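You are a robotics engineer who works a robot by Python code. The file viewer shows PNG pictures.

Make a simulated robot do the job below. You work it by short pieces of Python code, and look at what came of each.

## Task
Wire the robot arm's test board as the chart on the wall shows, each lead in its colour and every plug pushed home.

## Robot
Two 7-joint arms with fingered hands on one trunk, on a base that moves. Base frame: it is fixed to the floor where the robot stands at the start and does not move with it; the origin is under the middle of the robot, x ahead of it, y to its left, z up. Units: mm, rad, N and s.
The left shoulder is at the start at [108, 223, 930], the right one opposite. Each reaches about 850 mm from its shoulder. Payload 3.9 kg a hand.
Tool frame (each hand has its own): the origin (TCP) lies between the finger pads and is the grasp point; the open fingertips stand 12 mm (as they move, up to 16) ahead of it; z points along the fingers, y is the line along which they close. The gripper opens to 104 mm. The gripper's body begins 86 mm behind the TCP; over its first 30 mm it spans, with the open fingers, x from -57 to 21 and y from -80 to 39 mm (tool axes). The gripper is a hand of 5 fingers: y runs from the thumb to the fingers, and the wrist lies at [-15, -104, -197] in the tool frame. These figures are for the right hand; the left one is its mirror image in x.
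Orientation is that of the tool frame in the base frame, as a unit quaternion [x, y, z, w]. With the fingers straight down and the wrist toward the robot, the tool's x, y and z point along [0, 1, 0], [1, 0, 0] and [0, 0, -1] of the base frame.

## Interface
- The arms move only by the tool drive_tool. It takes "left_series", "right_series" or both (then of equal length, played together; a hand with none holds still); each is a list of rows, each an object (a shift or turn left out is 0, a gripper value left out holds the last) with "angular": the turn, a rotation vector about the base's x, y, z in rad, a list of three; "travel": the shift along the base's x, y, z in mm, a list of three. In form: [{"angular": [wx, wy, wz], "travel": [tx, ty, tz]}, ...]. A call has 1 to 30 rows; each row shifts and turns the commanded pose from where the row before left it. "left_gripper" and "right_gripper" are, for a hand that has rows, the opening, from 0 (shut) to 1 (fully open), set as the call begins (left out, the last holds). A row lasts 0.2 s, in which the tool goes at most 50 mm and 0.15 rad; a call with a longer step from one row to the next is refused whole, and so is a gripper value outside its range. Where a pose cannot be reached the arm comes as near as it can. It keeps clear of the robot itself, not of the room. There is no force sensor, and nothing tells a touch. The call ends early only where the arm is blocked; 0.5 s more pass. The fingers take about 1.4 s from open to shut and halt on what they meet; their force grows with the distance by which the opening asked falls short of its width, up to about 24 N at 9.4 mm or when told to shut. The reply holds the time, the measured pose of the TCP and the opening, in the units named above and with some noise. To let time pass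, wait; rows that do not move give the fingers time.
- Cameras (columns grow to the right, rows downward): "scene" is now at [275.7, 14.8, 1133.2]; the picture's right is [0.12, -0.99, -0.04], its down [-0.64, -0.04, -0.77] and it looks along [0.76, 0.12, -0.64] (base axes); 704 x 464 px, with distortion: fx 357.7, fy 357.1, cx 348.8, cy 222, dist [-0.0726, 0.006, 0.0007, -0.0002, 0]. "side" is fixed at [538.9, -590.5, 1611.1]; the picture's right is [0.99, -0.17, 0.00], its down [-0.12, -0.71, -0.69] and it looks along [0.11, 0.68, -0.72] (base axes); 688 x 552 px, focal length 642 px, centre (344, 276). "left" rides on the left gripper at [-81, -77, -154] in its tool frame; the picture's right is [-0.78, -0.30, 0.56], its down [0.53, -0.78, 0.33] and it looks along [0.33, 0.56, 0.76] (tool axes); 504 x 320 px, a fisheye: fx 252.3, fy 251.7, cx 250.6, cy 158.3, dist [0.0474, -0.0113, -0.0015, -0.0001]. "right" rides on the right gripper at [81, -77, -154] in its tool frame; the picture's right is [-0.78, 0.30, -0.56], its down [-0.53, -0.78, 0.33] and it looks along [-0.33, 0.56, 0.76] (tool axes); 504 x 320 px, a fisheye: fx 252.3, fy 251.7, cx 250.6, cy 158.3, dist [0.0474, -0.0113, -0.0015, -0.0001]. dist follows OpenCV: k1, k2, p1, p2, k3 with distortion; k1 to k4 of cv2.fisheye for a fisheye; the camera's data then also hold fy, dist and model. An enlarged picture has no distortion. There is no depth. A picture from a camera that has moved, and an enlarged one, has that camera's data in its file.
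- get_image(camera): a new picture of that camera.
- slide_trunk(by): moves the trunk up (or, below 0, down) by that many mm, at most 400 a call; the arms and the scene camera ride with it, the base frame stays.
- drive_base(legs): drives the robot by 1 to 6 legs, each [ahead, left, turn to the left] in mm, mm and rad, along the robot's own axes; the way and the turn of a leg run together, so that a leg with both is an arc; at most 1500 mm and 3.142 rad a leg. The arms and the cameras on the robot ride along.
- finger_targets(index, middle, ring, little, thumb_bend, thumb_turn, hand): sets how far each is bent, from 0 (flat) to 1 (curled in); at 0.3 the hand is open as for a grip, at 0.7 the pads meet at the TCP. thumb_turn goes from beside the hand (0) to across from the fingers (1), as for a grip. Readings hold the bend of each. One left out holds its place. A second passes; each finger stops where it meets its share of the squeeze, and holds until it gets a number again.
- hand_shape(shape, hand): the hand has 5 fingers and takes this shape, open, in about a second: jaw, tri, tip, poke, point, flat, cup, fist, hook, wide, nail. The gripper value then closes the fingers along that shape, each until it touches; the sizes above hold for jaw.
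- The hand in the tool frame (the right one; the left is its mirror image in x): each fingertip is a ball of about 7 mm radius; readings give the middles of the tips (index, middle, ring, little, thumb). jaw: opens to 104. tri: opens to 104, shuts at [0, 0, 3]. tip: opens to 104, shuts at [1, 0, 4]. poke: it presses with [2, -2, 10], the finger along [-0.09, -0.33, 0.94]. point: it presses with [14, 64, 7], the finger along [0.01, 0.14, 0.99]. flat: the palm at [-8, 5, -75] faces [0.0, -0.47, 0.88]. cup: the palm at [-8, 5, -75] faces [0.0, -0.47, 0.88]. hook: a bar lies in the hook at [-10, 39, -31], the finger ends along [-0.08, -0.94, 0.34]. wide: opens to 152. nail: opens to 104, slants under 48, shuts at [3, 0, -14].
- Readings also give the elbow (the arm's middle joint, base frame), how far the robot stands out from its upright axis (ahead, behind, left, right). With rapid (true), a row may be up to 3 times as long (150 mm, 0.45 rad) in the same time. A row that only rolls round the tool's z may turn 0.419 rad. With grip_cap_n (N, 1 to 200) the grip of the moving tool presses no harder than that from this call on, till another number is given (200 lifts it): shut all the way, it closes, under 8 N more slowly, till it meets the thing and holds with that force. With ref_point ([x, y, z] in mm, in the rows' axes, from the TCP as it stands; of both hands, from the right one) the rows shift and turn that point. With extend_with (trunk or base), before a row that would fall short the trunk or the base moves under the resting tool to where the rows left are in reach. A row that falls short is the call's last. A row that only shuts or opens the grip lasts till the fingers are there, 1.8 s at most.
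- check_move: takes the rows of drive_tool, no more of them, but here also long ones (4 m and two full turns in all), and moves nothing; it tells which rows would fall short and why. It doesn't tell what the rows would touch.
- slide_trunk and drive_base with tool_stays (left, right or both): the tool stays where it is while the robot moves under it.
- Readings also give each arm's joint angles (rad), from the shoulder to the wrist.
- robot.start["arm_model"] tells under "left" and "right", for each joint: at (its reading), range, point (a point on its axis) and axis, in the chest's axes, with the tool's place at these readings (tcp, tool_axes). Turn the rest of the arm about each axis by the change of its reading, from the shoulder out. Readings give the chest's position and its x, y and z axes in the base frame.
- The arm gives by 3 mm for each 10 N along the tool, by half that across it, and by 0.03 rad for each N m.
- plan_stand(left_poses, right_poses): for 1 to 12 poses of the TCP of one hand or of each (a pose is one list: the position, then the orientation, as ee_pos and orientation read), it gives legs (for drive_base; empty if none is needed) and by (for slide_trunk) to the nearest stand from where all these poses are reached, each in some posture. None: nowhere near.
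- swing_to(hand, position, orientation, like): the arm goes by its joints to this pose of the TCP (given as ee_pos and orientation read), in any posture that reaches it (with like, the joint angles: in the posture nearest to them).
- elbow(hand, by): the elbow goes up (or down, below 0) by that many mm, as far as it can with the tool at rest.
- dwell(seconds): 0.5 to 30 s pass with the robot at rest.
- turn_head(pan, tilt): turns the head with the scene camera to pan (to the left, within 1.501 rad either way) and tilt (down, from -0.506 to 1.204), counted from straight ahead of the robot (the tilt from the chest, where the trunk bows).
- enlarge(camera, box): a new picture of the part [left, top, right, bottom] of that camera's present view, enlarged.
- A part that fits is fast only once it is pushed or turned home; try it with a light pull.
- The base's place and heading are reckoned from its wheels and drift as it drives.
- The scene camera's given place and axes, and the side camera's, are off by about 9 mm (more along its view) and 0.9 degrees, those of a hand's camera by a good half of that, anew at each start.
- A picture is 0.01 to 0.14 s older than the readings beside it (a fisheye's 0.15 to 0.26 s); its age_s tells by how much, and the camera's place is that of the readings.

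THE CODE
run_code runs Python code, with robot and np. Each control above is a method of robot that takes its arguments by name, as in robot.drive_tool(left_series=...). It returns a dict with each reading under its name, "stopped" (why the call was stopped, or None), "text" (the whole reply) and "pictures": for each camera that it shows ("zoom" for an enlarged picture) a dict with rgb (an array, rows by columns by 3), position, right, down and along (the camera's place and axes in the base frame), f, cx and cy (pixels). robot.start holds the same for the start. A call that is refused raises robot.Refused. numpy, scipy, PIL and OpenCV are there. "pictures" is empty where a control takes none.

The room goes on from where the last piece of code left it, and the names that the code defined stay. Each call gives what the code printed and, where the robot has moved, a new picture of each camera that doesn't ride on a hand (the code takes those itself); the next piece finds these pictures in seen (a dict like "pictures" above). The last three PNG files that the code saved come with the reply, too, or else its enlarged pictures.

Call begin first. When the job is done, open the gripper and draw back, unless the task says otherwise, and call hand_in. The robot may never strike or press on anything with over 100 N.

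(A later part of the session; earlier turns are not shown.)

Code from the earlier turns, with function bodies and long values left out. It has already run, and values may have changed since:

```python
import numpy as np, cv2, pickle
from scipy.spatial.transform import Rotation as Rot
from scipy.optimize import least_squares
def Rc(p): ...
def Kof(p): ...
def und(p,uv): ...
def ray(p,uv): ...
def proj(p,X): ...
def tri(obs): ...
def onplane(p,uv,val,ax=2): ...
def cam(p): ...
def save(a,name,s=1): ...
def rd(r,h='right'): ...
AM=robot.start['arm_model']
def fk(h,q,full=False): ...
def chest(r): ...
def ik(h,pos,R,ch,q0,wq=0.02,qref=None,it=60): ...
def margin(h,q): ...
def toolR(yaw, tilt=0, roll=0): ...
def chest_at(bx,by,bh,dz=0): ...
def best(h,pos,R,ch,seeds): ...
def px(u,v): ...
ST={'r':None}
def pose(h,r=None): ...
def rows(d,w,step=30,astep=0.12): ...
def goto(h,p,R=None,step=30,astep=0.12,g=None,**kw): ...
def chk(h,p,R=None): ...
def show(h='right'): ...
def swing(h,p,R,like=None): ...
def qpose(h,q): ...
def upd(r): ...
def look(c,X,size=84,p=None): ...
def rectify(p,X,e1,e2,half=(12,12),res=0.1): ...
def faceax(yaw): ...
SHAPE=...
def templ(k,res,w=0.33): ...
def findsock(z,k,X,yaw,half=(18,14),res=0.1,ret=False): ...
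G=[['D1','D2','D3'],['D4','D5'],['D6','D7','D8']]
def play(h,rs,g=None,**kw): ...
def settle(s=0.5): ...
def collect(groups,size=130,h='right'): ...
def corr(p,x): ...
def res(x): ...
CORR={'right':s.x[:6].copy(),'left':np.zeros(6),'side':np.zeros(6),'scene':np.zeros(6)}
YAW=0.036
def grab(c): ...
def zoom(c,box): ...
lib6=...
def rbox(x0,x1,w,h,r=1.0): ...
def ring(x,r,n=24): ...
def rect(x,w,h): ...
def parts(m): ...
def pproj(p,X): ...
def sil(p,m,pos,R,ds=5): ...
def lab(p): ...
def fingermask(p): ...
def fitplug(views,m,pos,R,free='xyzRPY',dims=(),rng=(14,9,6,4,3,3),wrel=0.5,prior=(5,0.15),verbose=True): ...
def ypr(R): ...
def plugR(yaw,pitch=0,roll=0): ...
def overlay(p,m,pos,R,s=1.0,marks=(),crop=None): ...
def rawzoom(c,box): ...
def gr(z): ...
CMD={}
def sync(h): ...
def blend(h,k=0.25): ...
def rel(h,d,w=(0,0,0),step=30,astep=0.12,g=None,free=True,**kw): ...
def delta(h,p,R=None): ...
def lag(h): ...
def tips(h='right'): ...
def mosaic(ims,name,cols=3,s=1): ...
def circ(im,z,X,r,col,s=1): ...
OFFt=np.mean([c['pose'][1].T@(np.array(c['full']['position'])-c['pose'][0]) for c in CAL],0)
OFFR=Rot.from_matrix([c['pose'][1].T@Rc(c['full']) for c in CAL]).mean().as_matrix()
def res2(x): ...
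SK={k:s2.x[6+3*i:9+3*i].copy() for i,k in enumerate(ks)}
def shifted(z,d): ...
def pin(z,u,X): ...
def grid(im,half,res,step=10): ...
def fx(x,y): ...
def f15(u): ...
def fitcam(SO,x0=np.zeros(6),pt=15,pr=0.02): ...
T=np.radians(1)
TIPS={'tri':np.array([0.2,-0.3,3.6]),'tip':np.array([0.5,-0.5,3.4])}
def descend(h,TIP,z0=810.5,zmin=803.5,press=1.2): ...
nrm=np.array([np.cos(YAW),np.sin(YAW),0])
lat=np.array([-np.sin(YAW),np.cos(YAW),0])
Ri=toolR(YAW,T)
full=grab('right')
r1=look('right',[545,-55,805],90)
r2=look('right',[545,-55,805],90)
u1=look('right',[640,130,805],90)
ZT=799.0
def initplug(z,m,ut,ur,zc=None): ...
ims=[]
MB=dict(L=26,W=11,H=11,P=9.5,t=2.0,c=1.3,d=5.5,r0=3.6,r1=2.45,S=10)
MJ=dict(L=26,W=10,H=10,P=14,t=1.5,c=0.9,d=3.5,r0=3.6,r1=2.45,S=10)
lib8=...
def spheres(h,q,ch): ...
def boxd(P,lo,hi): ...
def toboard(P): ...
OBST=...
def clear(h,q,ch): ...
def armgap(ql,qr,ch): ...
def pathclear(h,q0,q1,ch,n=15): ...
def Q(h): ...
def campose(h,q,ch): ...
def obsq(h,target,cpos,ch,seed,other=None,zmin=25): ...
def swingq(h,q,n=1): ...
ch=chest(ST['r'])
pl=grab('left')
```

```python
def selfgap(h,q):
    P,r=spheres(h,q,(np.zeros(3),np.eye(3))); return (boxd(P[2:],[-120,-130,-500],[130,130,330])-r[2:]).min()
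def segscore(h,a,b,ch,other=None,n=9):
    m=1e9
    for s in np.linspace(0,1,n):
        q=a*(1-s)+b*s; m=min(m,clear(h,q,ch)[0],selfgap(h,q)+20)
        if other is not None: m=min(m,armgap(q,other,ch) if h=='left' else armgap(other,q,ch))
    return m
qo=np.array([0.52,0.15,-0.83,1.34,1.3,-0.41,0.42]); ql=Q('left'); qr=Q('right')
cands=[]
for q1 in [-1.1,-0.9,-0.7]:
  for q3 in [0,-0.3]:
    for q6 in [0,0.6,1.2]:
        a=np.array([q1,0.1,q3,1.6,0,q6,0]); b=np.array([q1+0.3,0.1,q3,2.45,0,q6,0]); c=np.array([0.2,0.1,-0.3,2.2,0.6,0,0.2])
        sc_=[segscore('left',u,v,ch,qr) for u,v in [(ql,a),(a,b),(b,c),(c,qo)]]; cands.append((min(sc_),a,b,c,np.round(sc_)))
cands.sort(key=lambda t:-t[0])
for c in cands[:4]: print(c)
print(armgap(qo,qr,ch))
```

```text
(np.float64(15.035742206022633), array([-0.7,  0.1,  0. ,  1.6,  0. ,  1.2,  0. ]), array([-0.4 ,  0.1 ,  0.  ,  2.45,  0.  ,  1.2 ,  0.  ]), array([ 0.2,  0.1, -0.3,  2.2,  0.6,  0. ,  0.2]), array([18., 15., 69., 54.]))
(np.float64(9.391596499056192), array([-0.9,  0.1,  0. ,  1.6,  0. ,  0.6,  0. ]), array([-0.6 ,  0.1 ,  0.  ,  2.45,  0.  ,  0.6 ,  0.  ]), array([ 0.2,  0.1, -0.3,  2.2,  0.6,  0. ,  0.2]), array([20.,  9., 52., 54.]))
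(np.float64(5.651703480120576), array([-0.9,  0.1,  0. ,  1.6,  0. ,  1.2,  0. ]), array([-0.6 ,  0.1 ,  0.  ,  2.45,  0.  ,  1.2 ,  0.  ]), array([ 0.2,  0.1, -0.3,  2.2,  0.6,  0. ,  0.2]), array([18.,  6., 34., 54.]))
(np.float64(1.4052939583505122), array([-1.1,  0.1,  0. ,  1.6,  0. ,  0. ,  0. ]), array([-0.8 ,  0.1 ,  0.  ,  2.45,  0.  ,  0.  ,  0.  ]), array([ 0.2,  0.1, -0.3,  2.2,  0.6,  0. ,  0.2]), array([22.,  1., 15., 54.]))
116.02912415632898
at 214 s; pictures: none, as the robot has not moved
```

```python
def chest_at(bx,by,bh,dz=70):
    c=np.array([np.interp(dz,[-200,0,70],[72.6,-13.7,-30.5]),0,np.interp(dz,[-200,0,70],[942.2,1158.8,1230])]); C=Rot.from_euler('y',np.interp(dz,[-200,0,70],[0.355,0.053,PIT])).as_matrix()
    Rz=Rot.from_euler('z',bh).as_matrix(); return Rz@c+[bx,by,0],Rz@C
print(ST['r']['chest axes'],ST['r']['chest position']); PIT=-ST['r']['chest axes'][0][2]
def bestq(h,p,R,ch,seed):
    rg=np.array(AM[h]['range']); c,C=ch
    def f(q):
        x,Rr=fk(h,q); mg=margin(h,q)
        return np.r_[(C@x+c-p)/1.0,Rot.from_matrix(C@Rr@R.T).as_rotvec()*300,np.maximum(0,0.7-mg)*2,max(0,q[1]-1.2)*2]
    s=least_squares(f,np.clip(seed,rg[:,0]+.03,rg[:,1]-.03),bounds=(rg[:,0]+.01,rg[:,1]-.01)); return s.x,np.linalg.norm(s.fun[:6]),margin(h,s.x).min()
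SK['EL']=np.array([795.3,355,845.3])
for st in [(190,290,0.146,70),(200,330,0.35,70),(210,330,0.35,20),(210,360,0.15,70)]:
    ch=chest_at(*st); print(st)
    for k,roll in [('CO',0),('D8',0),('D6',.2),('D4',.2),('D1',.3),('EL',.4)]:
        q,e,mg=bestq('right',SK[k]-nrm*20,toolR(YAW,0.02,roll),ch,[0.6,0.6,-0.4,1.3,0.1,-1.6,1.6]); print('  ',k,q,round(e,1),round(mg,2))
    for k,p in [('red',[530,-50,810]),('or',[505,300,810])]:
        q,e,mg=bestq('right',np.array(p),toolR(np.pi/2,0.02),ch,[0.3,0.8,-0.4,1.8,0.6,-1,0.8]); print('  ',k,q,round(e,1),round(mg,2))
```

```text
[[0.9891, 0.147, -0.007], [-0.147, 0.9891, 0.0009], [0.007, 0.0001, 1.0]] [161.2, 286.1, 1234.2]
(190, 290, 0.146, 70)
   CO [ 1.11  0.66 -0.89  0.31  0.44 -1.18  1.48] 0.1 0.28
   D8 [ 1.42  0.45 -1.95  1.01  1.19 -1.54  2.37] 0.0 0.46
   D6 [ 1.43  0.42 -1.92  1.02  1.33 -1.45  2.39] 0.0 0.55
   D4 [ 1.43  0.26 -1.93  0.92  1.37 -1.48  2.43] 0.0 0.52
   D1 [ 1.39  0.04 -1.89  0.7   1.45 -1.46  2.41] 0.0 0.45
   EL [ 1.34 -0.22 -1.82  0.31  1.48 -1.43  2.28] 0.1 0.18
   red [-0.49  1.53 -0.39  2.18  0.06 -0.7   1.6 ] 0.0 0.33
   or [-0.01  0.12 -0.8   2.09 -0.44 -1.58  0.88] 0.0 0.42
(200, 330, 0.35, 70)
   CO [ 0.61  0.99 -0.28  0.69  0.33 -1.29  1.43] 0.0 0.65
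   D8 [ 1.41  0.89 -1.93  1.36  1.12 -1.56  2.49] 0.0 0.45
   D6 [ 1.43  0.87 -1.9   1.38  1.25 -1.46  2.51] 0.0 0.49
   D4 [ 1.44  0.72 -1.92  1.33  1.3  -1.49  2.6 ] 0.0 0.4
   D1 [ 1.45  0.53 -1.91  1.23  1.41 -1.45  2.66] 0.0 0.34
   EL [ 1.44  0.37 -1.89  1.1   1.49 -1.39  2.67] 0.0 0.33
   red [ 0.4   1.8  -1.65  2.19 -0.52 -0.65  2.33] 0.0 0.33
   or [-0.29  0.17 -0.55  2.29 -0.5  -1.51  0.84] 0.0 0.22
(210, 330, 0.35, 20)
   CO [ 0.6   1.25 -0.58  0.96  0.69 -1.37  1.59] 0.0 0.63
   D8 [ 1.58  0.99 -1.97  1.55  1.15 -1.66  2.52] 0.0 0.34
   D6 [ 1.6   0.96 -1.94  1.57  1.29 -1.55  2.56] 0.0 0.44
   D4 [ 1.62  0.8  -1.96  1.52  1.36 -1.57  2.66] 0.0 0.34
   D1 [ 1.62  0.6  -1.96  1.42  1.48 -1.51  2.74] 0.0 0.26
   EL [ 1.61  0.44 -1.94  1.3   1.56 -1.44  2.77] 0.0 0.23
   red [ 0.44  1.99 -1.67  2.33 -0.56 -0.61  2.36] 0.0 0.18
   or [-0.3   0.07 -0.56  2.46 -0.59 -1.64  0.68] 0.0 0.05
(210, 360, 0.15, 70)
   CO [ 1.12  0.67 -0.18  0.13 -0.17 -1.02  1.28] 9.4 0.09
   D8 [ 1.42  0.65 -1.94  1.18  1.12 -1.52  2.37] 0.0 0.49
   D6 [ 1.44  0.63 -1.91  1.21  1.26 -1.43  2.38] 0.0 0.57
   D4 [ 1.44  0.49 -1.92  1.17  1.3  -1.47  2.47] 0.0 0.53
   D1 [ 1.44  0.32 -1.91  1.07  1.41 -1.44  2.52] 0.0 0.48
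   EL [ 1.42  0.16 -1.88  0.94  1.48 -1.4   2.53] 0.0 0.47
   red [ 0.57  1.71 -1.57  2.09 -0.17 -0.47  1.86] 0.0 0.42
   or [-0.23  0.21 -0.61  2.27 -0.4  -1.47  0.75] 0.0 0.25
at 214 s; pictures: none, as the robot has not moved
```

```python
goto('right',[680,60,930],toolR(np.radians(80),np.radians(10)))
r=upd(robot.drive_base(legs=[[-190,0,0]])); print(r['robot x, y, heading']); sync('right'); sync('left')
ch=chest(ST['r']); ql=Q('left'); qr=Q('right')
a=np.array([-0.7,0.12,0,1.6,0,0.3,0]); b=np.array([-0.45,0.12,0,2.35,0,0.3,0]); qpark=np.array([0.15,0.1,-0.25,2.15,0.6,-0.2,0.2])
print([segscore('left',u,v,ch,qr).round() for u,v in [(ql,a),(a,b),(b,qpark)]],[pathclear('left',u,v,ch) for u,v in [(ql,a),(a,b),(b,qpark)]])
print(clear('left',qpark,chest_at(200,330,.25)),qpose('left',qpark)[0])
```

```text
[2.3, 263.4, 0.146]
[np.float64(28.0), np.float64(24.0), np.float64(72.0)] [(np.float64(146.72533518222212), 'left', np.float64(0.29)), (np.float64(130.41439167949449), 'table', np.float64(0.5)), (np.float64(146.2368114415388), 'handle', np.float64(0.0))]
(np.float64(60.56187439692795), 'handle') [ 466.19  386.38 1172.82]
at 217 s; pictures: scene, side
```

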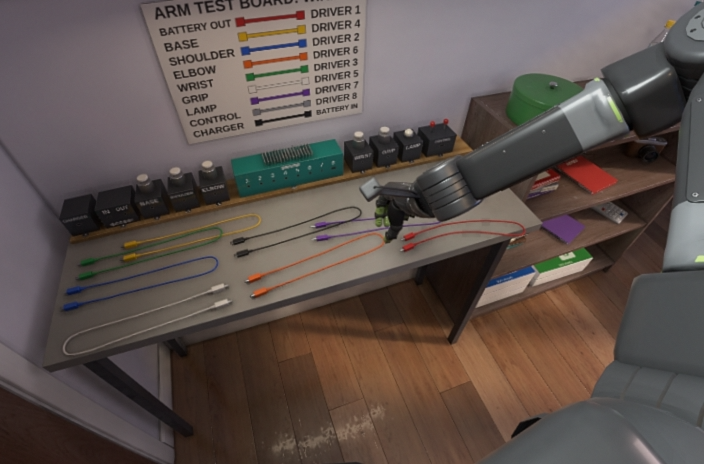

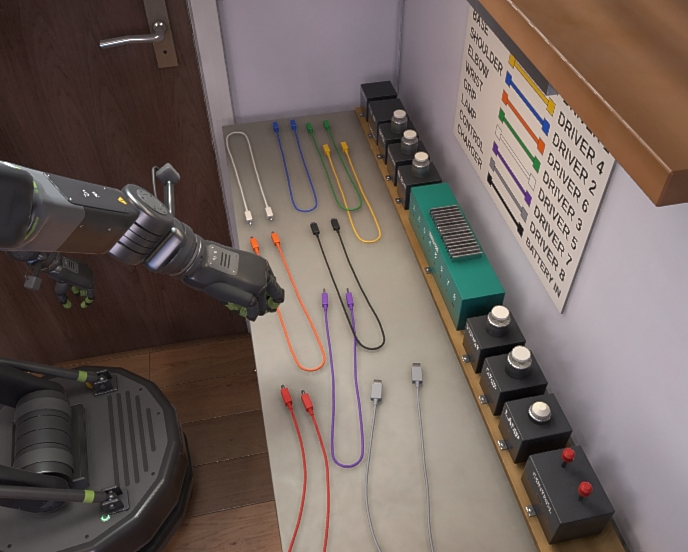

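```python
qpark=np.array([0.15,0.0,-0.35,2.15,0.6,-0.2,0.2])
for q in (a,b,qpark): swingq('left',q); show('left')
qrp=np.array([0.45,0.75,-0.45,1.95,0.6,-1.3,1.0]); print(qpose('right',qrp)[0],pathclear('right',Q('right'),qrp,ch))
swingq('right',qrp); show()
def base_to(x,y,hd):
    bx,by,bh=ST['r']['robot x, y, heading']; d=Rot.from_euler('z',-bh).apply([x-bx,y-by,0])
    legs=[[float(d[0]),float(d[1]),0]]
    if abs(hd-bh)>0.01: legs.append([0,0,float(hd-bh)])
    r=upd(robot.drive_base(legs=legs)); print(r['robot x, y, heading'],r['stands out']); settle(); sync('left'); sync('right')
c2=chest_at(200,330,.25); print(clear('left',qpark,c2),clear('right',qrp,c2),clear('left',qpark,chest_at(200,330,.146)))
base_to(200,330,0.25)
upd(robot.turn_head(pan=-0.4,tilt=0.85))
```

```text
left t 219.6 p [189.8 538.  648.5] x [-0.068, 0.993, 0.096] y [0.856, 0.009, 0.516] w 19.9 q [-0.703, 0.113, 0.007, 1.6, -0.024, 0.307, 0.016] elb [-221.7, 491.8, 969.3]
left t 221.5 p [ 341.8  517.  1101.8] x [-0.095, 0.989, 0.112] y [0.036, -0.109, 0.993] w 19.9 q [-0.459, 0.117, 0.003, 2.36, -0.017, 0.3, 0.014] elb [-152.2, 503.0, 930.5]
left t 224.1 p [ 453.7  328.3 1187. ] x [0.573, 0.629, -0.526] y [0.358, 0.385, 0.851] w 19.9 q [0.143, -0.007, -0.344, 2.162, 0.613, -0.216, 0.175] elb [46.2, 484.4, 909.3]
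[524.84  98.92 927.95] (np.float64(81.00849134436726), 'table', np.float64(0.79))
right t 228.6 p [524.2  98.8 927. ] x [0.127, 0.934, 0.333] y [0.992, -0.129, -0.015] w 24.8 q [0.445, 0.754, -0.445, 1.957, 0.602, -1.302, 1.0] elb [196.1, -155.7, 1017.8]
(np.float64(93.17410689932183), 'handle') (np.float64(48.909070775723166), 'knobs') (np.float64(96.68568449273718), 'handle')
[194.9, 329.0, 0.245] [548.0, 339.0, 280.0, 523.0]
at 233 s; pictures: scene, side
```

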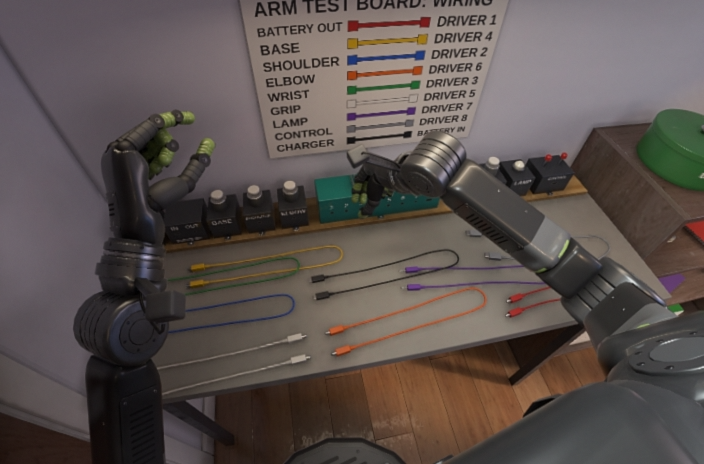

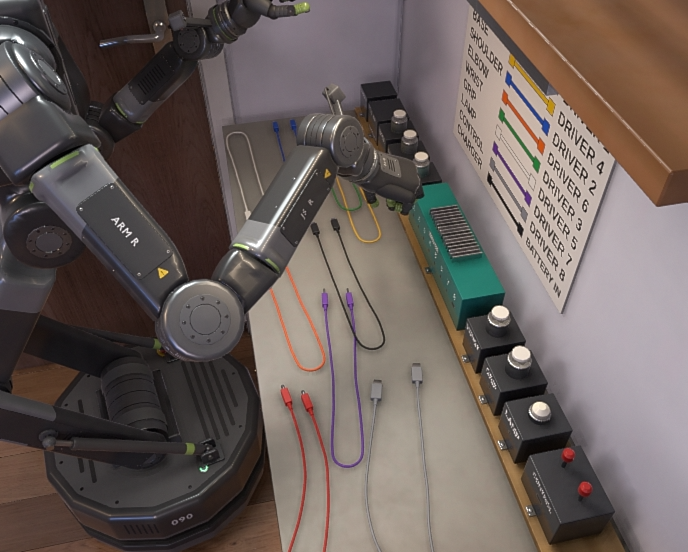

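```python
lib9='''
PIV=np.array([806.,48,0])
def applyG(G,X): return Rot.from_euler('z',G[2]).apply(np.array(X,float)-PIV)+PIV+[G[0],G[1],0]
def unG(G,X): return Rot.from_euler('z',-G[2]).apply(np.array(X,float)-PIV-[G[0],G[1],0])+PIV
def setG(G_):
    global G,SK,YAW,nrm,lat
    G=np.array(G_,float); SK={k:applyG(G,v) for k,v in SKM.items()}; YAW=YAWM+G[2]
    nrm=np.array([np.cos(YAW),np.sin(YAW),0]); lat=np.array([-np.sin(YAW),np.cos(YAW),0])
def fix(p,c):
    p['cam']=c; p['raw']={k:p[k] for k in('position','right','down','along')}; q=corr(p,CORR[c])
    if c=='side':
        Rz=Rot.from_euler('z',G[2]); q['position']=applyG(G,q['position'])
        for k in('right','down','along'): q[k]=Rz.apply(q[k])
    return q
def grab(c): return fix(robot.get_image(camera=c)['pictures'][c],c)
def zoom(c,box): return fix(robot.enlarge(camera=c,box=[float(b) for b in box])['pictures']['zoom'],c)
def sockobs(h,groups,size=120,half=(15,16),thr=0.7):
    settle(); p=grab(h); out=[]
    for g in groups:
        X=np.mean([SK[k] for k in g],0); u=proj(p,X)
        if 10<u[0]<494 and 10<u[1]<310:
            z=look(h,X,size,p)
            for k in g:
                u,s,P=findsock(z,k,SK[k],YAW,half=half,res=0.125); print('  ',k,round(s,2),(P-SK[k])[1:].round(1),end='')
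                if s>thr: out.append((k,z,u))
    print(); return out
def register(obs):
    def f(x):
        out=[]
        for k,z,u in obs:
            o,d=ray(z,u); v=applyG(x,SKM[k])-o; out+=list(v-d*(v@d))
        return np.r_[out,(x-G)/[20,20,0.01]]
    s=least_squares(f,G,loss='soft_l1'); setG(s.x); print('G',s.x[:2],round(s.x[2],4),'res',np.linalg.norm(s.fun[:-3].reshape(-1,3),axis=1))
'''
open('/workdir/lib9.py','w').write(lib9); exec(lib9)
SKM={k:v.copy() for k,v in SK.items()}; YAWM=0.036
for k,y in [('SH',429),('BASE',505),('OUT',570),('IN',602),('CH',668)]: SKM[k]=np.array([806.2-0.036*(y-48),y,845.3])
setG([0,0,0])
goto('right',[660,150,890],toolR(np.radians(85),np.radians(20))); o1=sockobs('right',[['EL'],['D1','D2'],['D4','D5']])
goto('right',[660,-20,890],toolR(np.radians(60),np.radians(20))); o2=sockobs('right',[['D5','D6'],['D7','D8'],['WR'],['GR']])
register([o for o in o1+o2 if o[0]!='EL'])
```

```text
EL 0.84 [-2.7  0.6]   D1 0.88 [-3.9 -0.3]   D2 0.89 [-4.2 -0.5]   D4 0.88 [-4.9 -0.4]   D5 0.89 [-5.3 -0.6]
   D5 0.88 [-3.2 -1.3]   D6 0.89 [-3.7 -1.4]   D7 0.93 [-4.  -1.6]   D8 0.75 [-4.6 -2.2]   WR 0.88 [-6.1 -3. ]   GR 0.92 [-9.4 -4.3]
G [-2.04 -4.58] -0.0095 res [0.59 0.27 0.49 0.72 0.69 0.48 0.42 0.11 0.36 1.55]
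at 237 s; pictures: scene, side, 455_zoom.png, 456_zoom.png, 457_zoom.png
```

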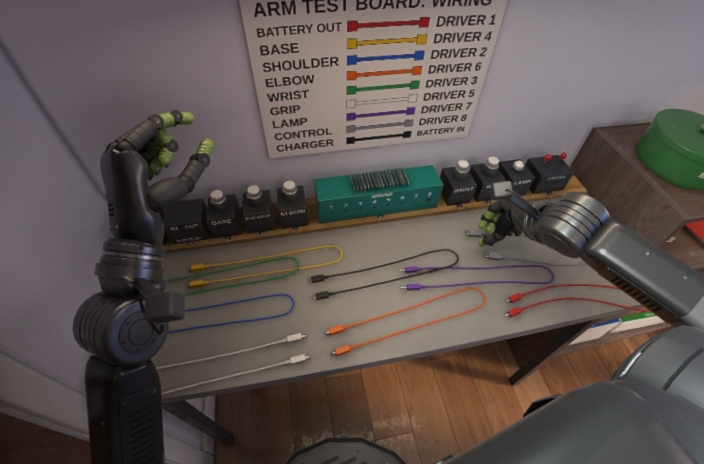

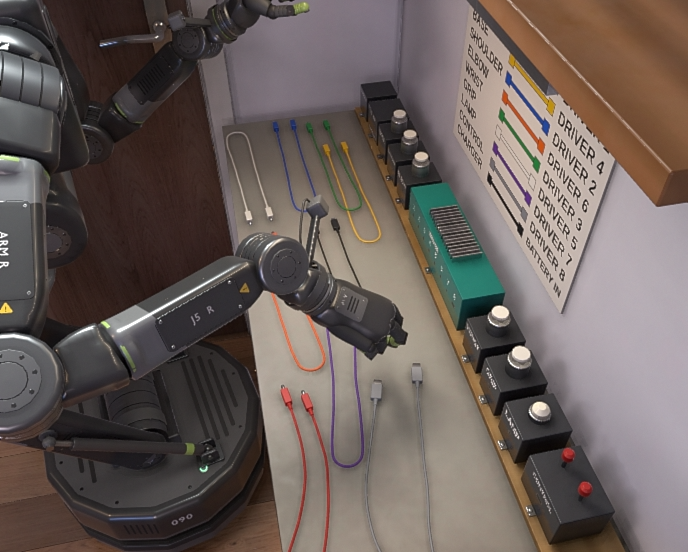

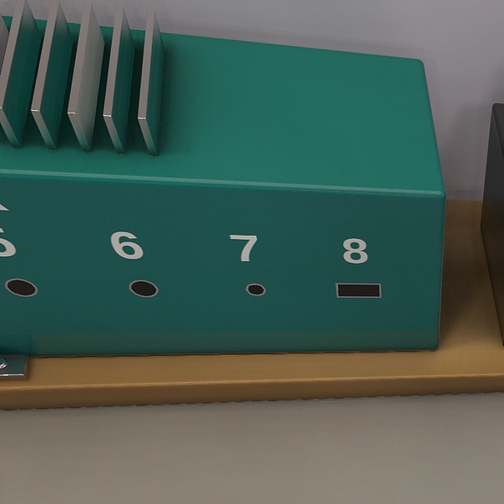

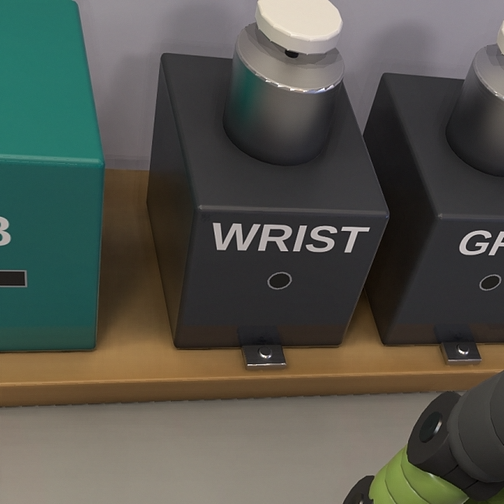

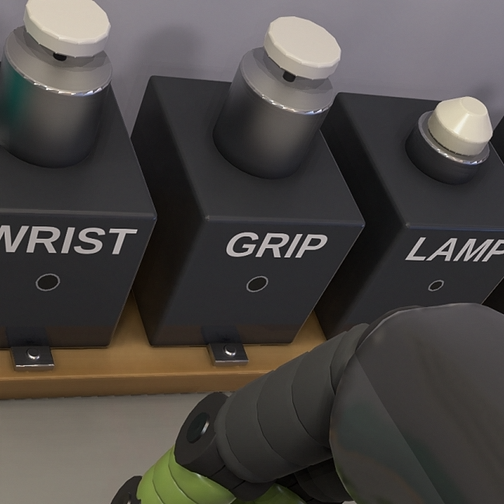

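```python
def moveq(h,q,lim=15):
    ch=chest(ST['r']); o=Q('right' if h=='left' else 'left'); q=np.array(q); sc_=segscore(h,Q(h),q,ch,o,n=15)
    if sc_<lim: raise RuntimeError(('path too tight',sc_,pathclear(h,Q(h),q,ch)))
    swingq(h,q,n=int(np.ceil(np.abs(q-Q(h)).max()/1.3))); return sc_
ch=chest(ST['r']); LO=[]
def toolL(yaw,tilt=0,roll=0):
    # left hand, index toward heading yaw
    M=np.diag([1.,-1,1]); return M@toolR(-yaw,tilt,-roll)@np.diag([-1.,1,1])
plan=[]
for p,R,seed in [([620,420,910],toolL(-0.9,0.4),[0.4,0.2,-0.5,1.6,0.3,-1.2,1.0]),([620,540,900],toolL(-1.5,0.3),[0.4,0.2,-0.5,1.6,0.3,-1.2,0.6]),([640,520,900],toolL(-0.1,0.4),[0.6,0.2,-0.5,1.4,0,-1.5,1.7]),([650,600,930],toolL(-0.6,0.7),[0.6,0.2,-0.5,1.4,0.3,-1.3,1.3])]:
    q,e,P=ik('left',p,R,ch,seed); print(q,round(e,1),clear('left',q,ch),armgap(q,Q('right'),ch).round()); plan.append(q)
print([segscore('left',u,v,ch,Q('right')).round() for u,v in zip([Q('left')]+plan,plan)])
```

```text
[ 0.35  0.04 -0.74  1.98 -0.21 -1.63  1.26] 0.1 (np.float64(74.13639301107918), 'handle') 266.0
[ 0.38  0.36 -0.41  1.93  0.53 -1.38  0.5 ] 0.0 (np.float64(-35.78350170462238), 'handle') 413.0
[ 0.52  0.05 -0.78  1.75 -0.39 -1.98  1.9 ] 0.0 (np.float64(59.738297726589735), 'handle') 303.0
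[ 0.28  0.4  -0.43  2.04  0.02 -1.31  1.54] 0.0 (np.float64(-38.59387789896276), 'handle') 463.0
[np.float64(38.0), np.float64(-36.0), np.float64(-36.0), np.float64(-39.0)]
at 237 s; pictures: none, as the robot has not moved
```

```python
def ikc(h,p,R,ch,seed,other=None,want=45,elbz=None):
    rg=np.array(AM[h]['range']); c,C=ch
    def f(q):
        x,Rr=fk(h,q); P,r=spheres(h,q,ch);B=toboard(P[:8]); pen=np.concatenate([np.maximum(0,want-(boxd(B,*v_)-r[:8])) for v_ in OBST.values()])
        out=[(C@x+c-p)/1.0,Rot.from_matrix(C@Rr@R.T).as_rotvec()*300,np.maximum(0,0.6-margin(h,q))*2,[max(0,q[1]-1.25)*2],pen/15,(q-np.array(seed))*0.1]
        return np.concatenate(out)
    s=least_squares(f,np.clip(seed,rg[:,0]+.03,rg[:,1]-.03),bounds=(rg[:,0]+.01,rg[:,1]-.01)); return s.x,np.linalg.norm(s.fun[:6])
plan=[]
for p,R in [([620,400,910],toolL(-0.9,0.4)),([650,470,900],toolL(-1.4,0.2)),([650,520,900],toolL(-0.2,0.45)),([660,560,920],toolL(-0.6,0.1)),([680,500,930],toolL(-0.7,0.8,-0.3))]:
    q,e=ikc('left',np.array(p),R,ch,[0.4,0.1,-0.6,1.7,0.1,-1.4,1.2]); print(q,round(e,1),clear('left',q,ch),armgap(q,Q('right'),ch).round()); plan.append(q)
print([segscore('left',u,v,ch,Q('right')).round() for u,v in zip([Q('left')]+plan,plan)])
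moveq('left',plan[0]); show('left')
LO.append(sockobs('left',[['D1','D2'],['D4','D5'],['D7','D8'],['EL'],['SH'],['BASE'],['OUT','IN'],['CH']],half=(15,20)))
save(grab('left')['rgb'],'a.png',1.5)
```

```text
[ 0.48  0.11 -0.91  1.95 -0.12 -1.67  1.46] 0.0 (np.float64(44.92631421491342), 'handle') 246.0
[ 0.44  0.1  -0.53  1.84  0.15 -1.51  0.6 ] 0.0 (np.float64(44.672976742546325), 'handle') 314.0
[ 0.37 -0.06 -0.6   1.79 -0.56 -1.78  1.67] 0.0 (np.float64(77.99576257997012), 'table') 316.0
[ 0.56  0.04 -0.54  1.73 -0.28 -1.87  1.14] 0.0 (np.float64(55.577156196559486), 'handle') 365.0
[ 0.35  0.11 -0.37  1.9   0.16 -1.39  1.46] 0.0 (np.float64(44.753823414938864), 'handle') 427.0
[np.float64(38.0), np.float64(45.0), np.float64(27.0), np.float64(27.0), np.float64(45.0)]
STOPPED: stopped (left hand): the arm was blocked; the commanded pose is now the measured one
left t 242.7 p [620.7 401.4 910.3] x [-0.574, 0.721, -0.387] y [0.781, 0.625, 0.006] w 19.9 q [0.487, 0.117, -0.922, 1.96, -0.126, -1.679, 1.477] elb [307.1, 609.9, 945.0]
   D1 0.77 [8.7 1.9]   D2 0.72 [9.7 2.5]   D4 0.2 [7.8 8.4]   D5 0.21 [9.7 9.1]   EL 0.79 [7.4 0.8]   SH 0.81 [ 6.9 -0.5]   BASE 0.8 [ 5. -2.]   OUT 0.79 [ 1.9 -3.3]   IN 0.8 [ 6.1 -4. ]   CH 0.48 [ 8.4 -5. ]
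at 243 s; pictures: scene, side, a.png
```

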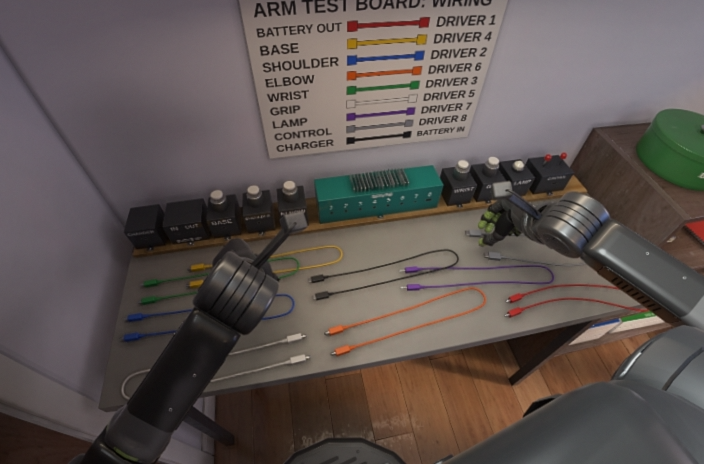

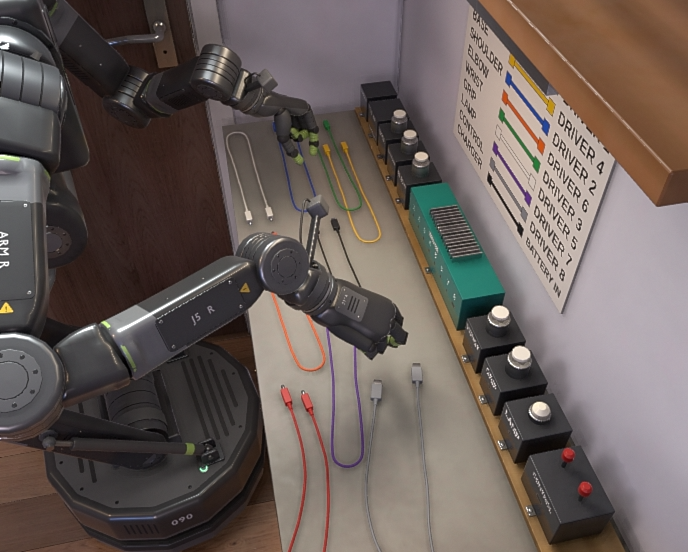

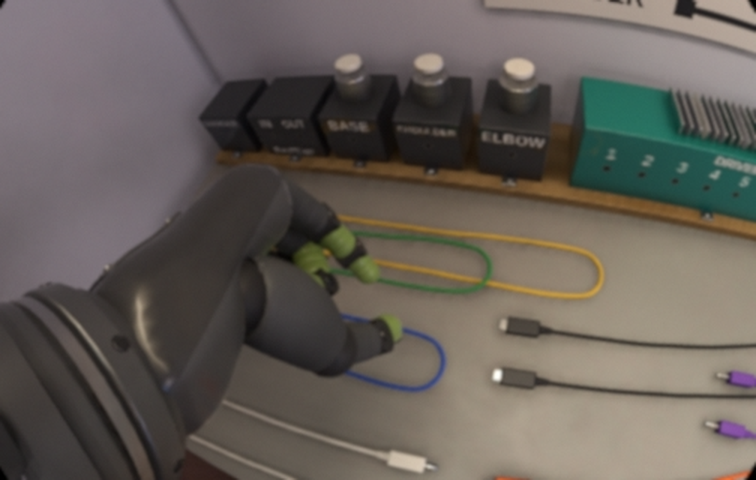

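```python
upd(robot.turn_head(pan=1.0,tilt=0.95)); settle(); a_=grab('scene')
b_=look('side',[300,680,980],260)
print(ST['r']['stands out'],ST['r']['robot x, y, heading'])
mosaic([a_['rgb'],b_['rgb'],LO[0][2][1]['rgb']],'a.png')
upd(robot.turn_head(pan=-0.3,tilt=0.85))
```

```text
[468.0, 339.0, 317.0, 583.0] [194.9, 329.0, 0.245]
at 247 s; pictures: scene, side, a.png
```

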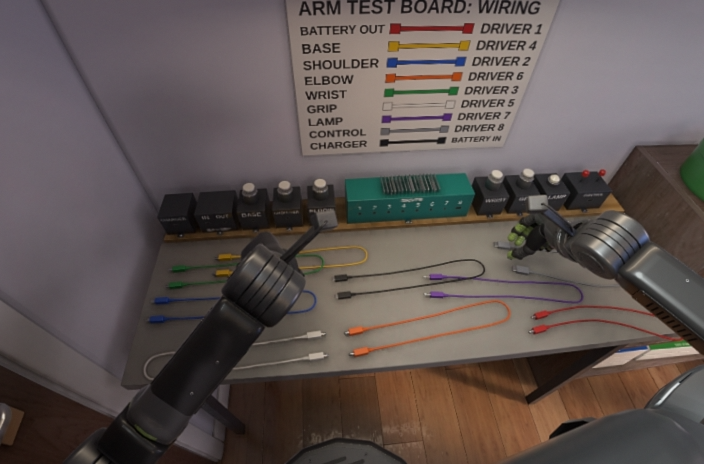

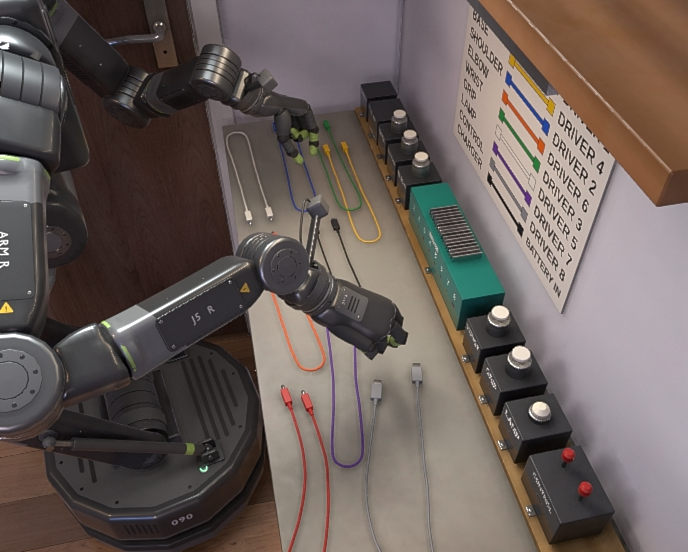

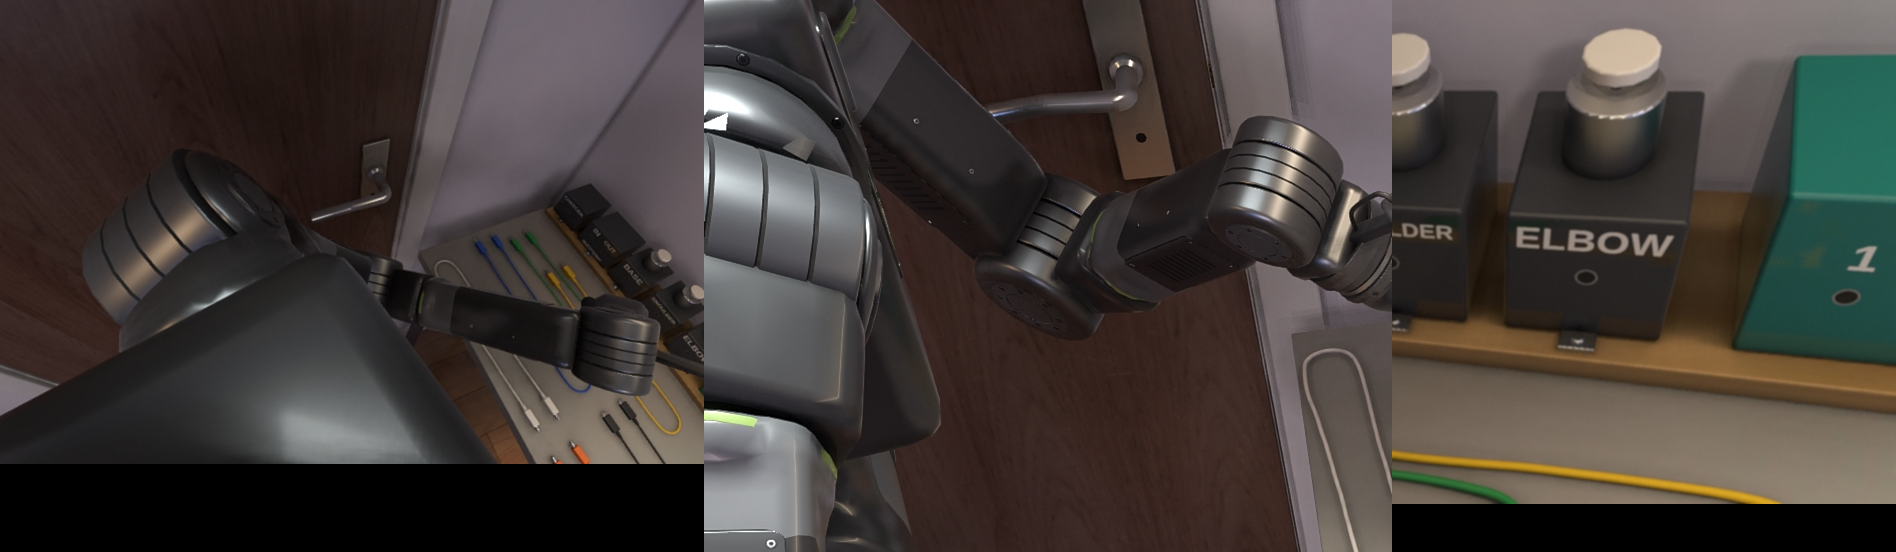

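```python
X,e=tri([(a_,(385,197)),(b_,(421,100))]); print(X,e,toboard(X[None]))
X,e=tri([(a_,(376,171)),(b_,(421,68))]); print(X,e,toboard(X[None]))
print(onplane(a_,(313,218),X[2]))
def swingq(h,q,n=1):
    q0=Q(h)
    for s in np.arange(1,n+1)/n:
        qq=q0*(1-s)+np.array(q)*s; p,R=qpose(h,qq); t0=ST['r']['time']; r=swing(h,p,R,qq)
        if r['stopped']: print('  at',s,'want',qq,'got',Q(h),r[h+'_ee_pos'],p,r['time']-t0); sync(h); raise RuntimeError('blocked')
    CMD[h]=[p,R]; blend(h,0.2)
def moveq(h,q,lim=15):
    ch=chest(ST['r']); o=Q('right' if h=='left' else 'left'); q=np.array(q); sc_=segscore(h,Q(h),q,ch,o,n=15)
    if sc_<lim: raise RuntimeError(('path too tight',sc_,pathclear(h,Q(h),q,ch)))
    swingq(h,q,n=int(np.ceil(np.abs(q-Q(h)).max()/0.7))); return sc_
SHAPE['CH']=SHAPE['IN']=('q',5.1,2.15)
for q in plan[1:]:
    moveq('left',q); LO.append(sockobs('left',[['D1','D2'],['D3','D4'],['EL'],['SH'],['BASE'],['OUT','IN'],['CH']],size=105,half=(20,20),thr=0.62))
```

```text
[ 371.44  699.33 1022.74] [4.25, 4.25] [[-415.16  714.74 1022.74]]
[ 373.55  745.29 1028.24] [2.13, 2.13] [[-411.82  760.63 1028.24]]
[ 258.81  689.71 1028.24]
   D1 0.72 [9.  6.9]   D2 0.7 [10.8  7.4]   D3 0.6 [13.   8.1]   D4 0.58 [-14.6   9.7]   EL 0.72 [6.5 5.7]   SH 0.73 [4.5 4.6]   BASE 0.76 [1.1 3.1]   OUT 0.27 [-3.4 -4.8]   IN 0.18 [-12.2 -10.1]   CH 0.26 [-9.9 11.4]
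   EL 0.71 [11.  -3.8]   SH 0.84 [11.3 -5. ]   BASE 0.86 [10.6 -6.4]   OUT 0.88 [ 8.5 -7.6]   IN 0.84 [13.4 -8.5]   CH 0.34 [8.2 9.7]
   SH 0.79 [12.  -3.3]   BASE 0.83 [10.3 -5.3]   OUT 0.85 [ 7.7 -6.9]   IN 0.83 [12.5 -8. ]   CH 0.33 [7.1 9.5]
   D1 0.63 [-14.    5.5]   D2 0.6 [-11.    6.5]   D3 0.55 [-7.8  7.5]   D4 0.54 [-4.4  8.8]   EL 0.7 [12.3  3.3]   SH 0.73 [9.5 1.6]   BASE 0.76 [ 5.7 -0.5]   OUT 0.79 [ 1.1 -2.2]   IN 0.89 [ 4.5 -3.3]   CH 0.84 [ 7.  -5.3]
at 258 s; pictures: scene, side, 513_zoom.png, 514_zoom.png, 515_zoom.png
```

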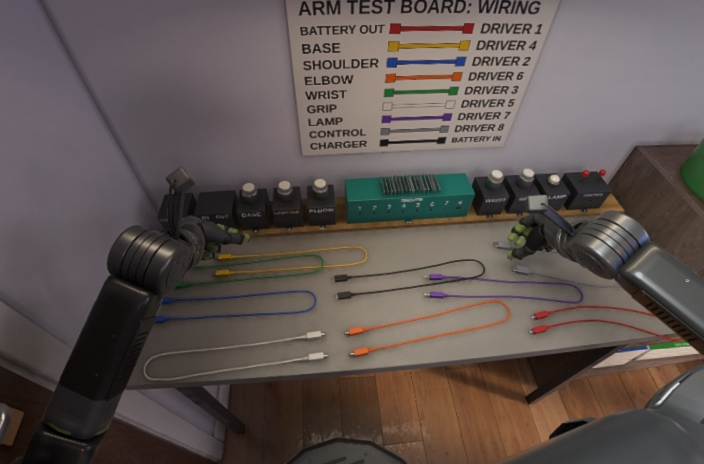

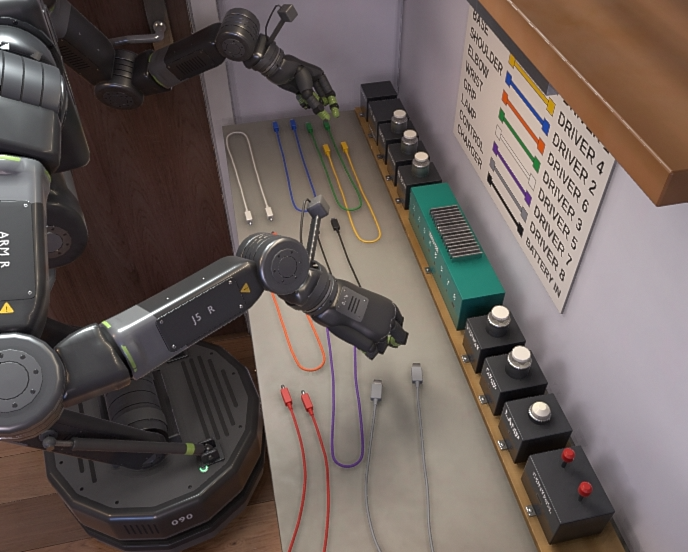

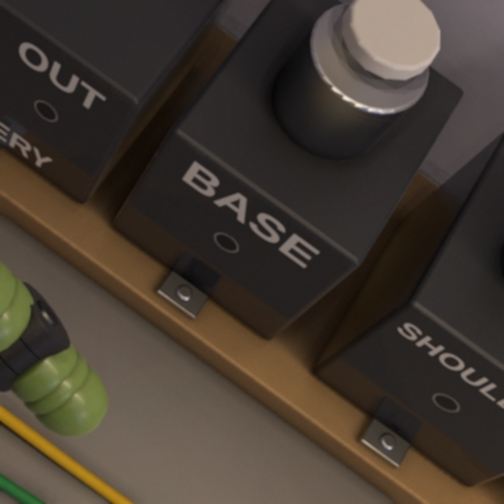

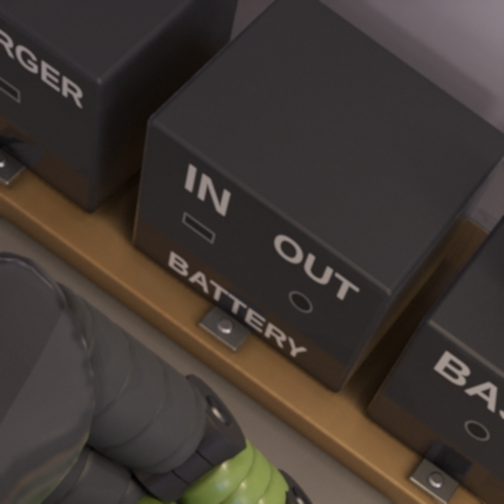

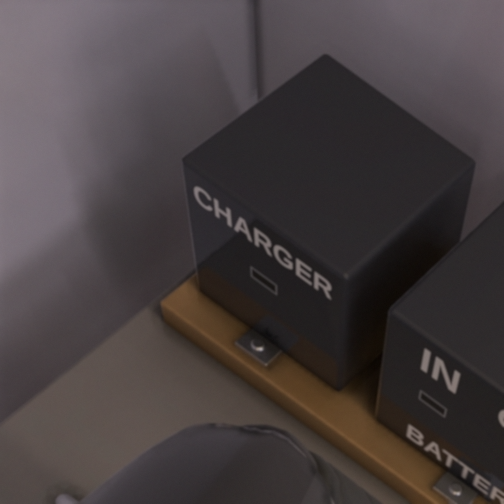

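```python
OBST['handle']=([-545,700,1005],[-400,800,1045]); OBST['left']=([-2000,752,0],[500,1000,2000])
OB=[(i,k,z,u) for i,o in enumerate(LO) for k,z,u in o if not(i==4 and k[0]=='D')]
kl=['EL','SH','BASE','OUT','IN','CH']
def rawp(z): return {**z,**z['raw']}
def ptM(k,x): 
    if k in kl: y=x[6+kl.index(k)]; return np.array([806.16-YAWM*(y-48.4),y,845.2])
    return SKM[k]
def f(x):
    out=[]
    for i,k,z,u in OB:
        o,d=ray(corr(rawp(z),x[:6]),u); v=applyG([G[0]+x[12],G[1]+x[13],G[2]+x[14]],ptM(k,x))-o; out+=list(v-d*(v@d))
    for k,z,u in o1+o2:
        o,d=ray(z,u); v=applyG([G[0]+x[12],G[1]+x[13],G[2]+x[14]],ptM(k,x))-o; out+=list(v-d*(v@d))
    return np.r_[out,x[:3]/10,x[3:6]/0.02]
s3=least_squares(f,np.r_[np.zeros(6),[SKM[k][1] for k in kl],0,0,0],loss='soft_l1')
print(s3.x[:3],np.degrees(s3.x[3:6]),s3.x[6:12],s3.x[12:14],s3.x[14])
e=np.linalg.norm(s3.fun[:-6].reshape(-1,3),axis=1); print(e)
CORR['left']=s3.x[:6].copy()
for k in kl: SKM[k]=ptM(k,s3.x)
for k in SKM: SKM[k][2]=845.2; SKM[k][0]=806.16-YAWM*(SKM[k][1]-48.4)
for i in range(8): SKM['D%d'%(i+1)][1]=48.35+32.0*(7-i)
setG(G+s3.x[12:]); print({k:v.round(1).tolist() for k,v in SK.items()},YAW)
```

```text
[  3.56  -0.05 -10.88] [-0.66 -0.27  0.68] [355.9  430.9  505.94 567.98 603.93 672.59] [ 0.36 -0.12] 0.005432426600579131
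[0.68 0.61 0.34 0.52 0.74 0.9  1.08 1.03 0.8  1.48 1.62 1.6  0.65 0.3  0.13 0.4  0.63 1.06 1.31 1.57 1.82 0.69 0.75 0.83 0.89 0.88 0.91 1.4  0.7  0.5  0.65
 0.71 0.8  0.6  0.49 0.18 0.63 2.14]
{'CO': [815.0, -285.9, 845.2], 'D1': [797.3, 267.7, 845.2], 'D2': [798.3, 235.7, 845.2], 'D3': [799.4, 203.7, 845.2], 'D4': [800.4, 171.7, 845.2], 'D5': [801.4, 139.7, 845.2], 'D6': [802.4, 107.7, 845.2], 'D7': [803.5, 75.6, 845.2], 'D8': [804.5, 43.6, 845.2], 'GR': [809.5, -114.6, 845.2], 'LA': [812.0, -190.1, 845.2], 'WR': [807.2, -39.6, 845.2], 'EL': [794.7, 351.2, 845.2], 'SH': [792.3, 426.2, 845.2], 'BASE': [789.9, 501.3, 845.2], 'OUT': [787.9, 563.3, 845.2], 'IN': [786.7, 599.3, 845.2], 'CH': [784.5, 668.0, 845.2]} 0.03194851256613928
at 258 s; pictures: none, as the robot has not moved
```

```python
ch=chest(ST['r'])
def planobs(k,hi,Rins,off=(-170,240,95),seedq=None,verbose=True):
    ho='left' if hi=='right' else 'right'; ch=chest(ST['r']); sg=1 if ho=='left' else -1
    qi,e=ikc(hi,SK[k]-nrm*45,Rins,ch,seedq if seedq is not None else [1.2,0.5,-1.4,1.2,0.9,-1.6,2.2]); out=[]
    cp=SK[k]+nrm*off[0]+lat*off[1]*sg+[0,0,off[2]]
    for seed in [Q(ho),[0.2,0.1,-0.15,1.6,1.4,-1.25,1.7],[0.5,0.1,-0.8,1.3,1.3,-0.4,0.4],[0.3,0.0,-0.4,1.7,0.8,-0.9,1.0],[0.2,0.2,0.1,1.6,1.8,-1.4,2.4]]:
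        q,cst,c,a=obsq(ho,SK[k],cp,ch,np.array(seed),qi); out.append((cst,q,c,a))
    out.sort(key=lambda t:t[0]); cst,q,c,a=out[0]
    if verbose: print('ins q',qi,round(e,1),'obs',q,round(cst,1),'cam-sock',(c-SK[k]).round(),a.round(),clear(ho,q,ch),'gap',(armgap(q,qi,ch) if ho=='left' else armgap(qi,q,ch)).round(),'tcp',qpose(ho,q)[0].round(),'path',round(segscore(ho,Q(ho),q,ch,Q(hi))))
    return q
qo=planobs('D1','right',toolR(YAW,0.03,0.3))
PL={}
def hover(h,P,R,m,shape='tri',back=18,tilt=1.0,up=40,gap=7,fit=True):
    yaw=np.radians(ypr(R)[0]); Rg=(toolR if h=='right' else toolL)(yaw,np.radians(tilt)); TIP=TIPS[shape]*([1,1,1] if h=='right' else [-1,1,1])
    gp=P+R@[-back,0,0]; gp[2]=808+up
    goto(h,gp-Rg@TIP,Rg,g=(m['W']+gap)/104); settle(); z=look(h,P+R@[-12,0,0],84)
    return z
TIPS['tri']=np.array([0.1,-0.5,3.6])
P0=np.array([551,-56,804.5]);R0=plugR(np.radians(100))
goto('right',[580,-60,900],toolR(np.radians(90),0.05))
z=hover('right',P0,R0,MB); show()
save(overlay(z,MB,P0,R0,1.3),'a.png')
```

```text
ins q [ 1.44  0.43 -1.89  1.25  1.37 -1.47  2.69] 0.0 obs [ 0.09 -0.03 -0.32  1.59  1.33 -0.96  1.26] 0.5 cam-sock [-194.  245.  120.] [  5. -23.] (np.float64(44.68578324922851), 'table') gap 70.0 tcp [618. 326. 930.] path -16
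right t 260.6 p [555.5 -74.1 850.3] x [-0.173, 0.985, 0.016] y [0.985, 0.173, -0.0] w 18.5 q [-0.873, 0.757, 0.682, 2.11, 0.963, -0.885, 0.038] elb [158.5, -152.9, 1073.9]
at 261 s; pictures: scene, side, a.png
```

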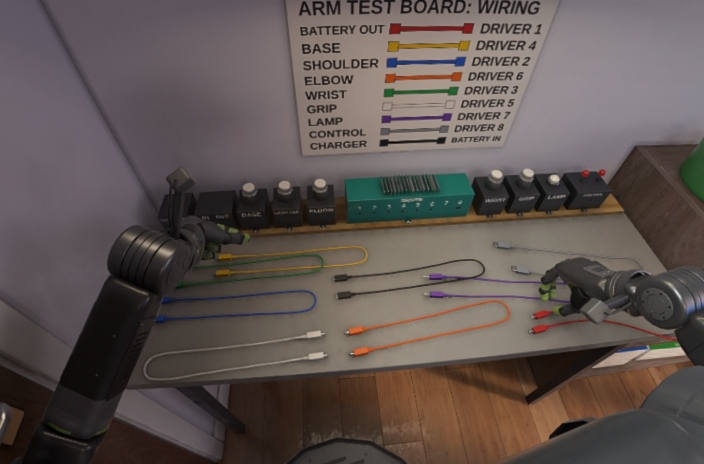

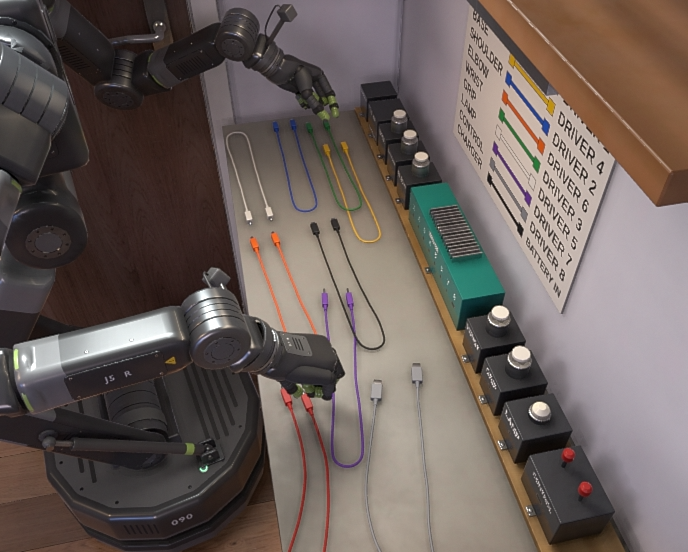

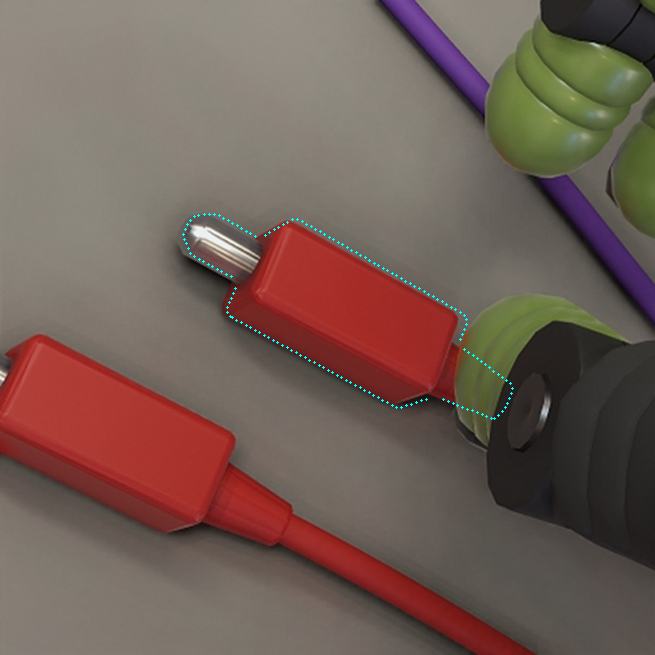

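```python
ch=chest(ST['r'])
print([ (round(float(clear('left',Q('left')*(1-s)+qo*s,ch)[0])),clear('left',Q('left')*(1-s)+qo*s,ch)[1]) for s in np.linspace(0,1,8)])
lib6=lib6.replace("min(1,g[j]/8)*(wrel if i==2 else 1)","min(1,g[j]/8)*(1,wpin,wrel)[i]").replace("wrel=0.5,","wrel=0.5,wpin=0.35,")
open('/workdir/lib6.py','w').write(lib6); exec(lib6)
P1,R1,_=fitplug([z],MB,P0,R0,free='xyY',rng=(10,6,4,3))
```

```text
[(-14, 'handle'), (1, 'handle'), (18, 'handle'), (32, 'handle'), (43, 'table'), (45, 'table'), (45, 'table'), (44, 'table')]
fit n 114 inl 0.66 pos [550.46 -55.32 804.5 ] ypr [100.77  -0.     0.  ] {}
at 261 s; pictures: none, as the robot has not moved
```

```python
moveq('left',qo,lim=-20); show('left')
GR={}
def grasp(h,P,R,m,shape='tri',back=18,tilt=1.0,cap=10,lift=45,press=0.8):
    yaw=np.radians(ypr(R)[0]); Rg=(toolR if h=='right' else toolL)(yaw,np.radians(tilt)); TIP=TIPS[shape]*([1,1,1] if h=='right' else [-1,1,1])
    gp=P+R@[-back,0,0]; gp[2]=828
    goto(h,gp-Rg@TIP,Rg); zc=descend(h,TIP,press=press); 
    za=look(h,P+R@[-12,0,0],84)
    rel(h,[0,0,0],g=0.0,grip_cap_n=cap); settle(); zb=look(h,P+R@[-12,0,0],84)
    P2,R2,_=fitplug([zb],m,P,R,free='xyY',rng=(14,8,5,3,3))
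    # plug in the camera's frame
    GR[h]=dict(m=m,p=Rc(zb).T@(P2-zb['position']),R=Rc(zb).T@R2)
    print('width',ST['r'][h+'_width'])
    if lift:
        rel(h,[0,0,lift],step=10); settle()
    return za,zb,P2,R2
def inhand(h,z):
    g=GR[h]; return z['position']+Rc(z)@g['p'],Rc(z)@g['R']
za,zb,P2,R2=grasp('right',P1,R1,MB)
zc=look('right',P2+R2@[-12,0,45],84); P3,R3=inhand('right',zc)
P4,R4,_=fitplug([zc],MB,P3,R3,free='xyzPYR',rng=(8,5,3,3),prior=(1,0.1)); print(P3,ypr(R3),ST['r']['right_width'])
mosaic([za['rgb'],overlay(zb,MB,P2,R2),overlay(zc,MB,P3,R3)],'a.png',s=1.2)
```

```text
left t 263.8 p [618.7 325.2 929.9] x [-0.762, -0.402, -0.508] y [0.617, -0.215, -0.757] w 19.9 q [0.215, 0.209, -0.625, 1.599, 1.557, -0.668, 1.319] elb [219.2, 626.3, 917.1]
descend [(809.0, 1.1), (807.5, 0.8), (806.0, 2.2), (804.5, 3.4)] contact 808.05
fit n 82 inl 0.94 pos [552.77 -56.   804.5 ] ypr [99.15 -0.    0.  ] {}
width 8.3
fit n 85 inl 0.98 pos [551.33 -54.75 847.01] ypr [98.72 -1.09 -1.4 ] {}
[550.74 -54.53 848.23] [99.1  -0.16  0.02] 8.2
at 273 s; pictures: scene, side, a.png
```

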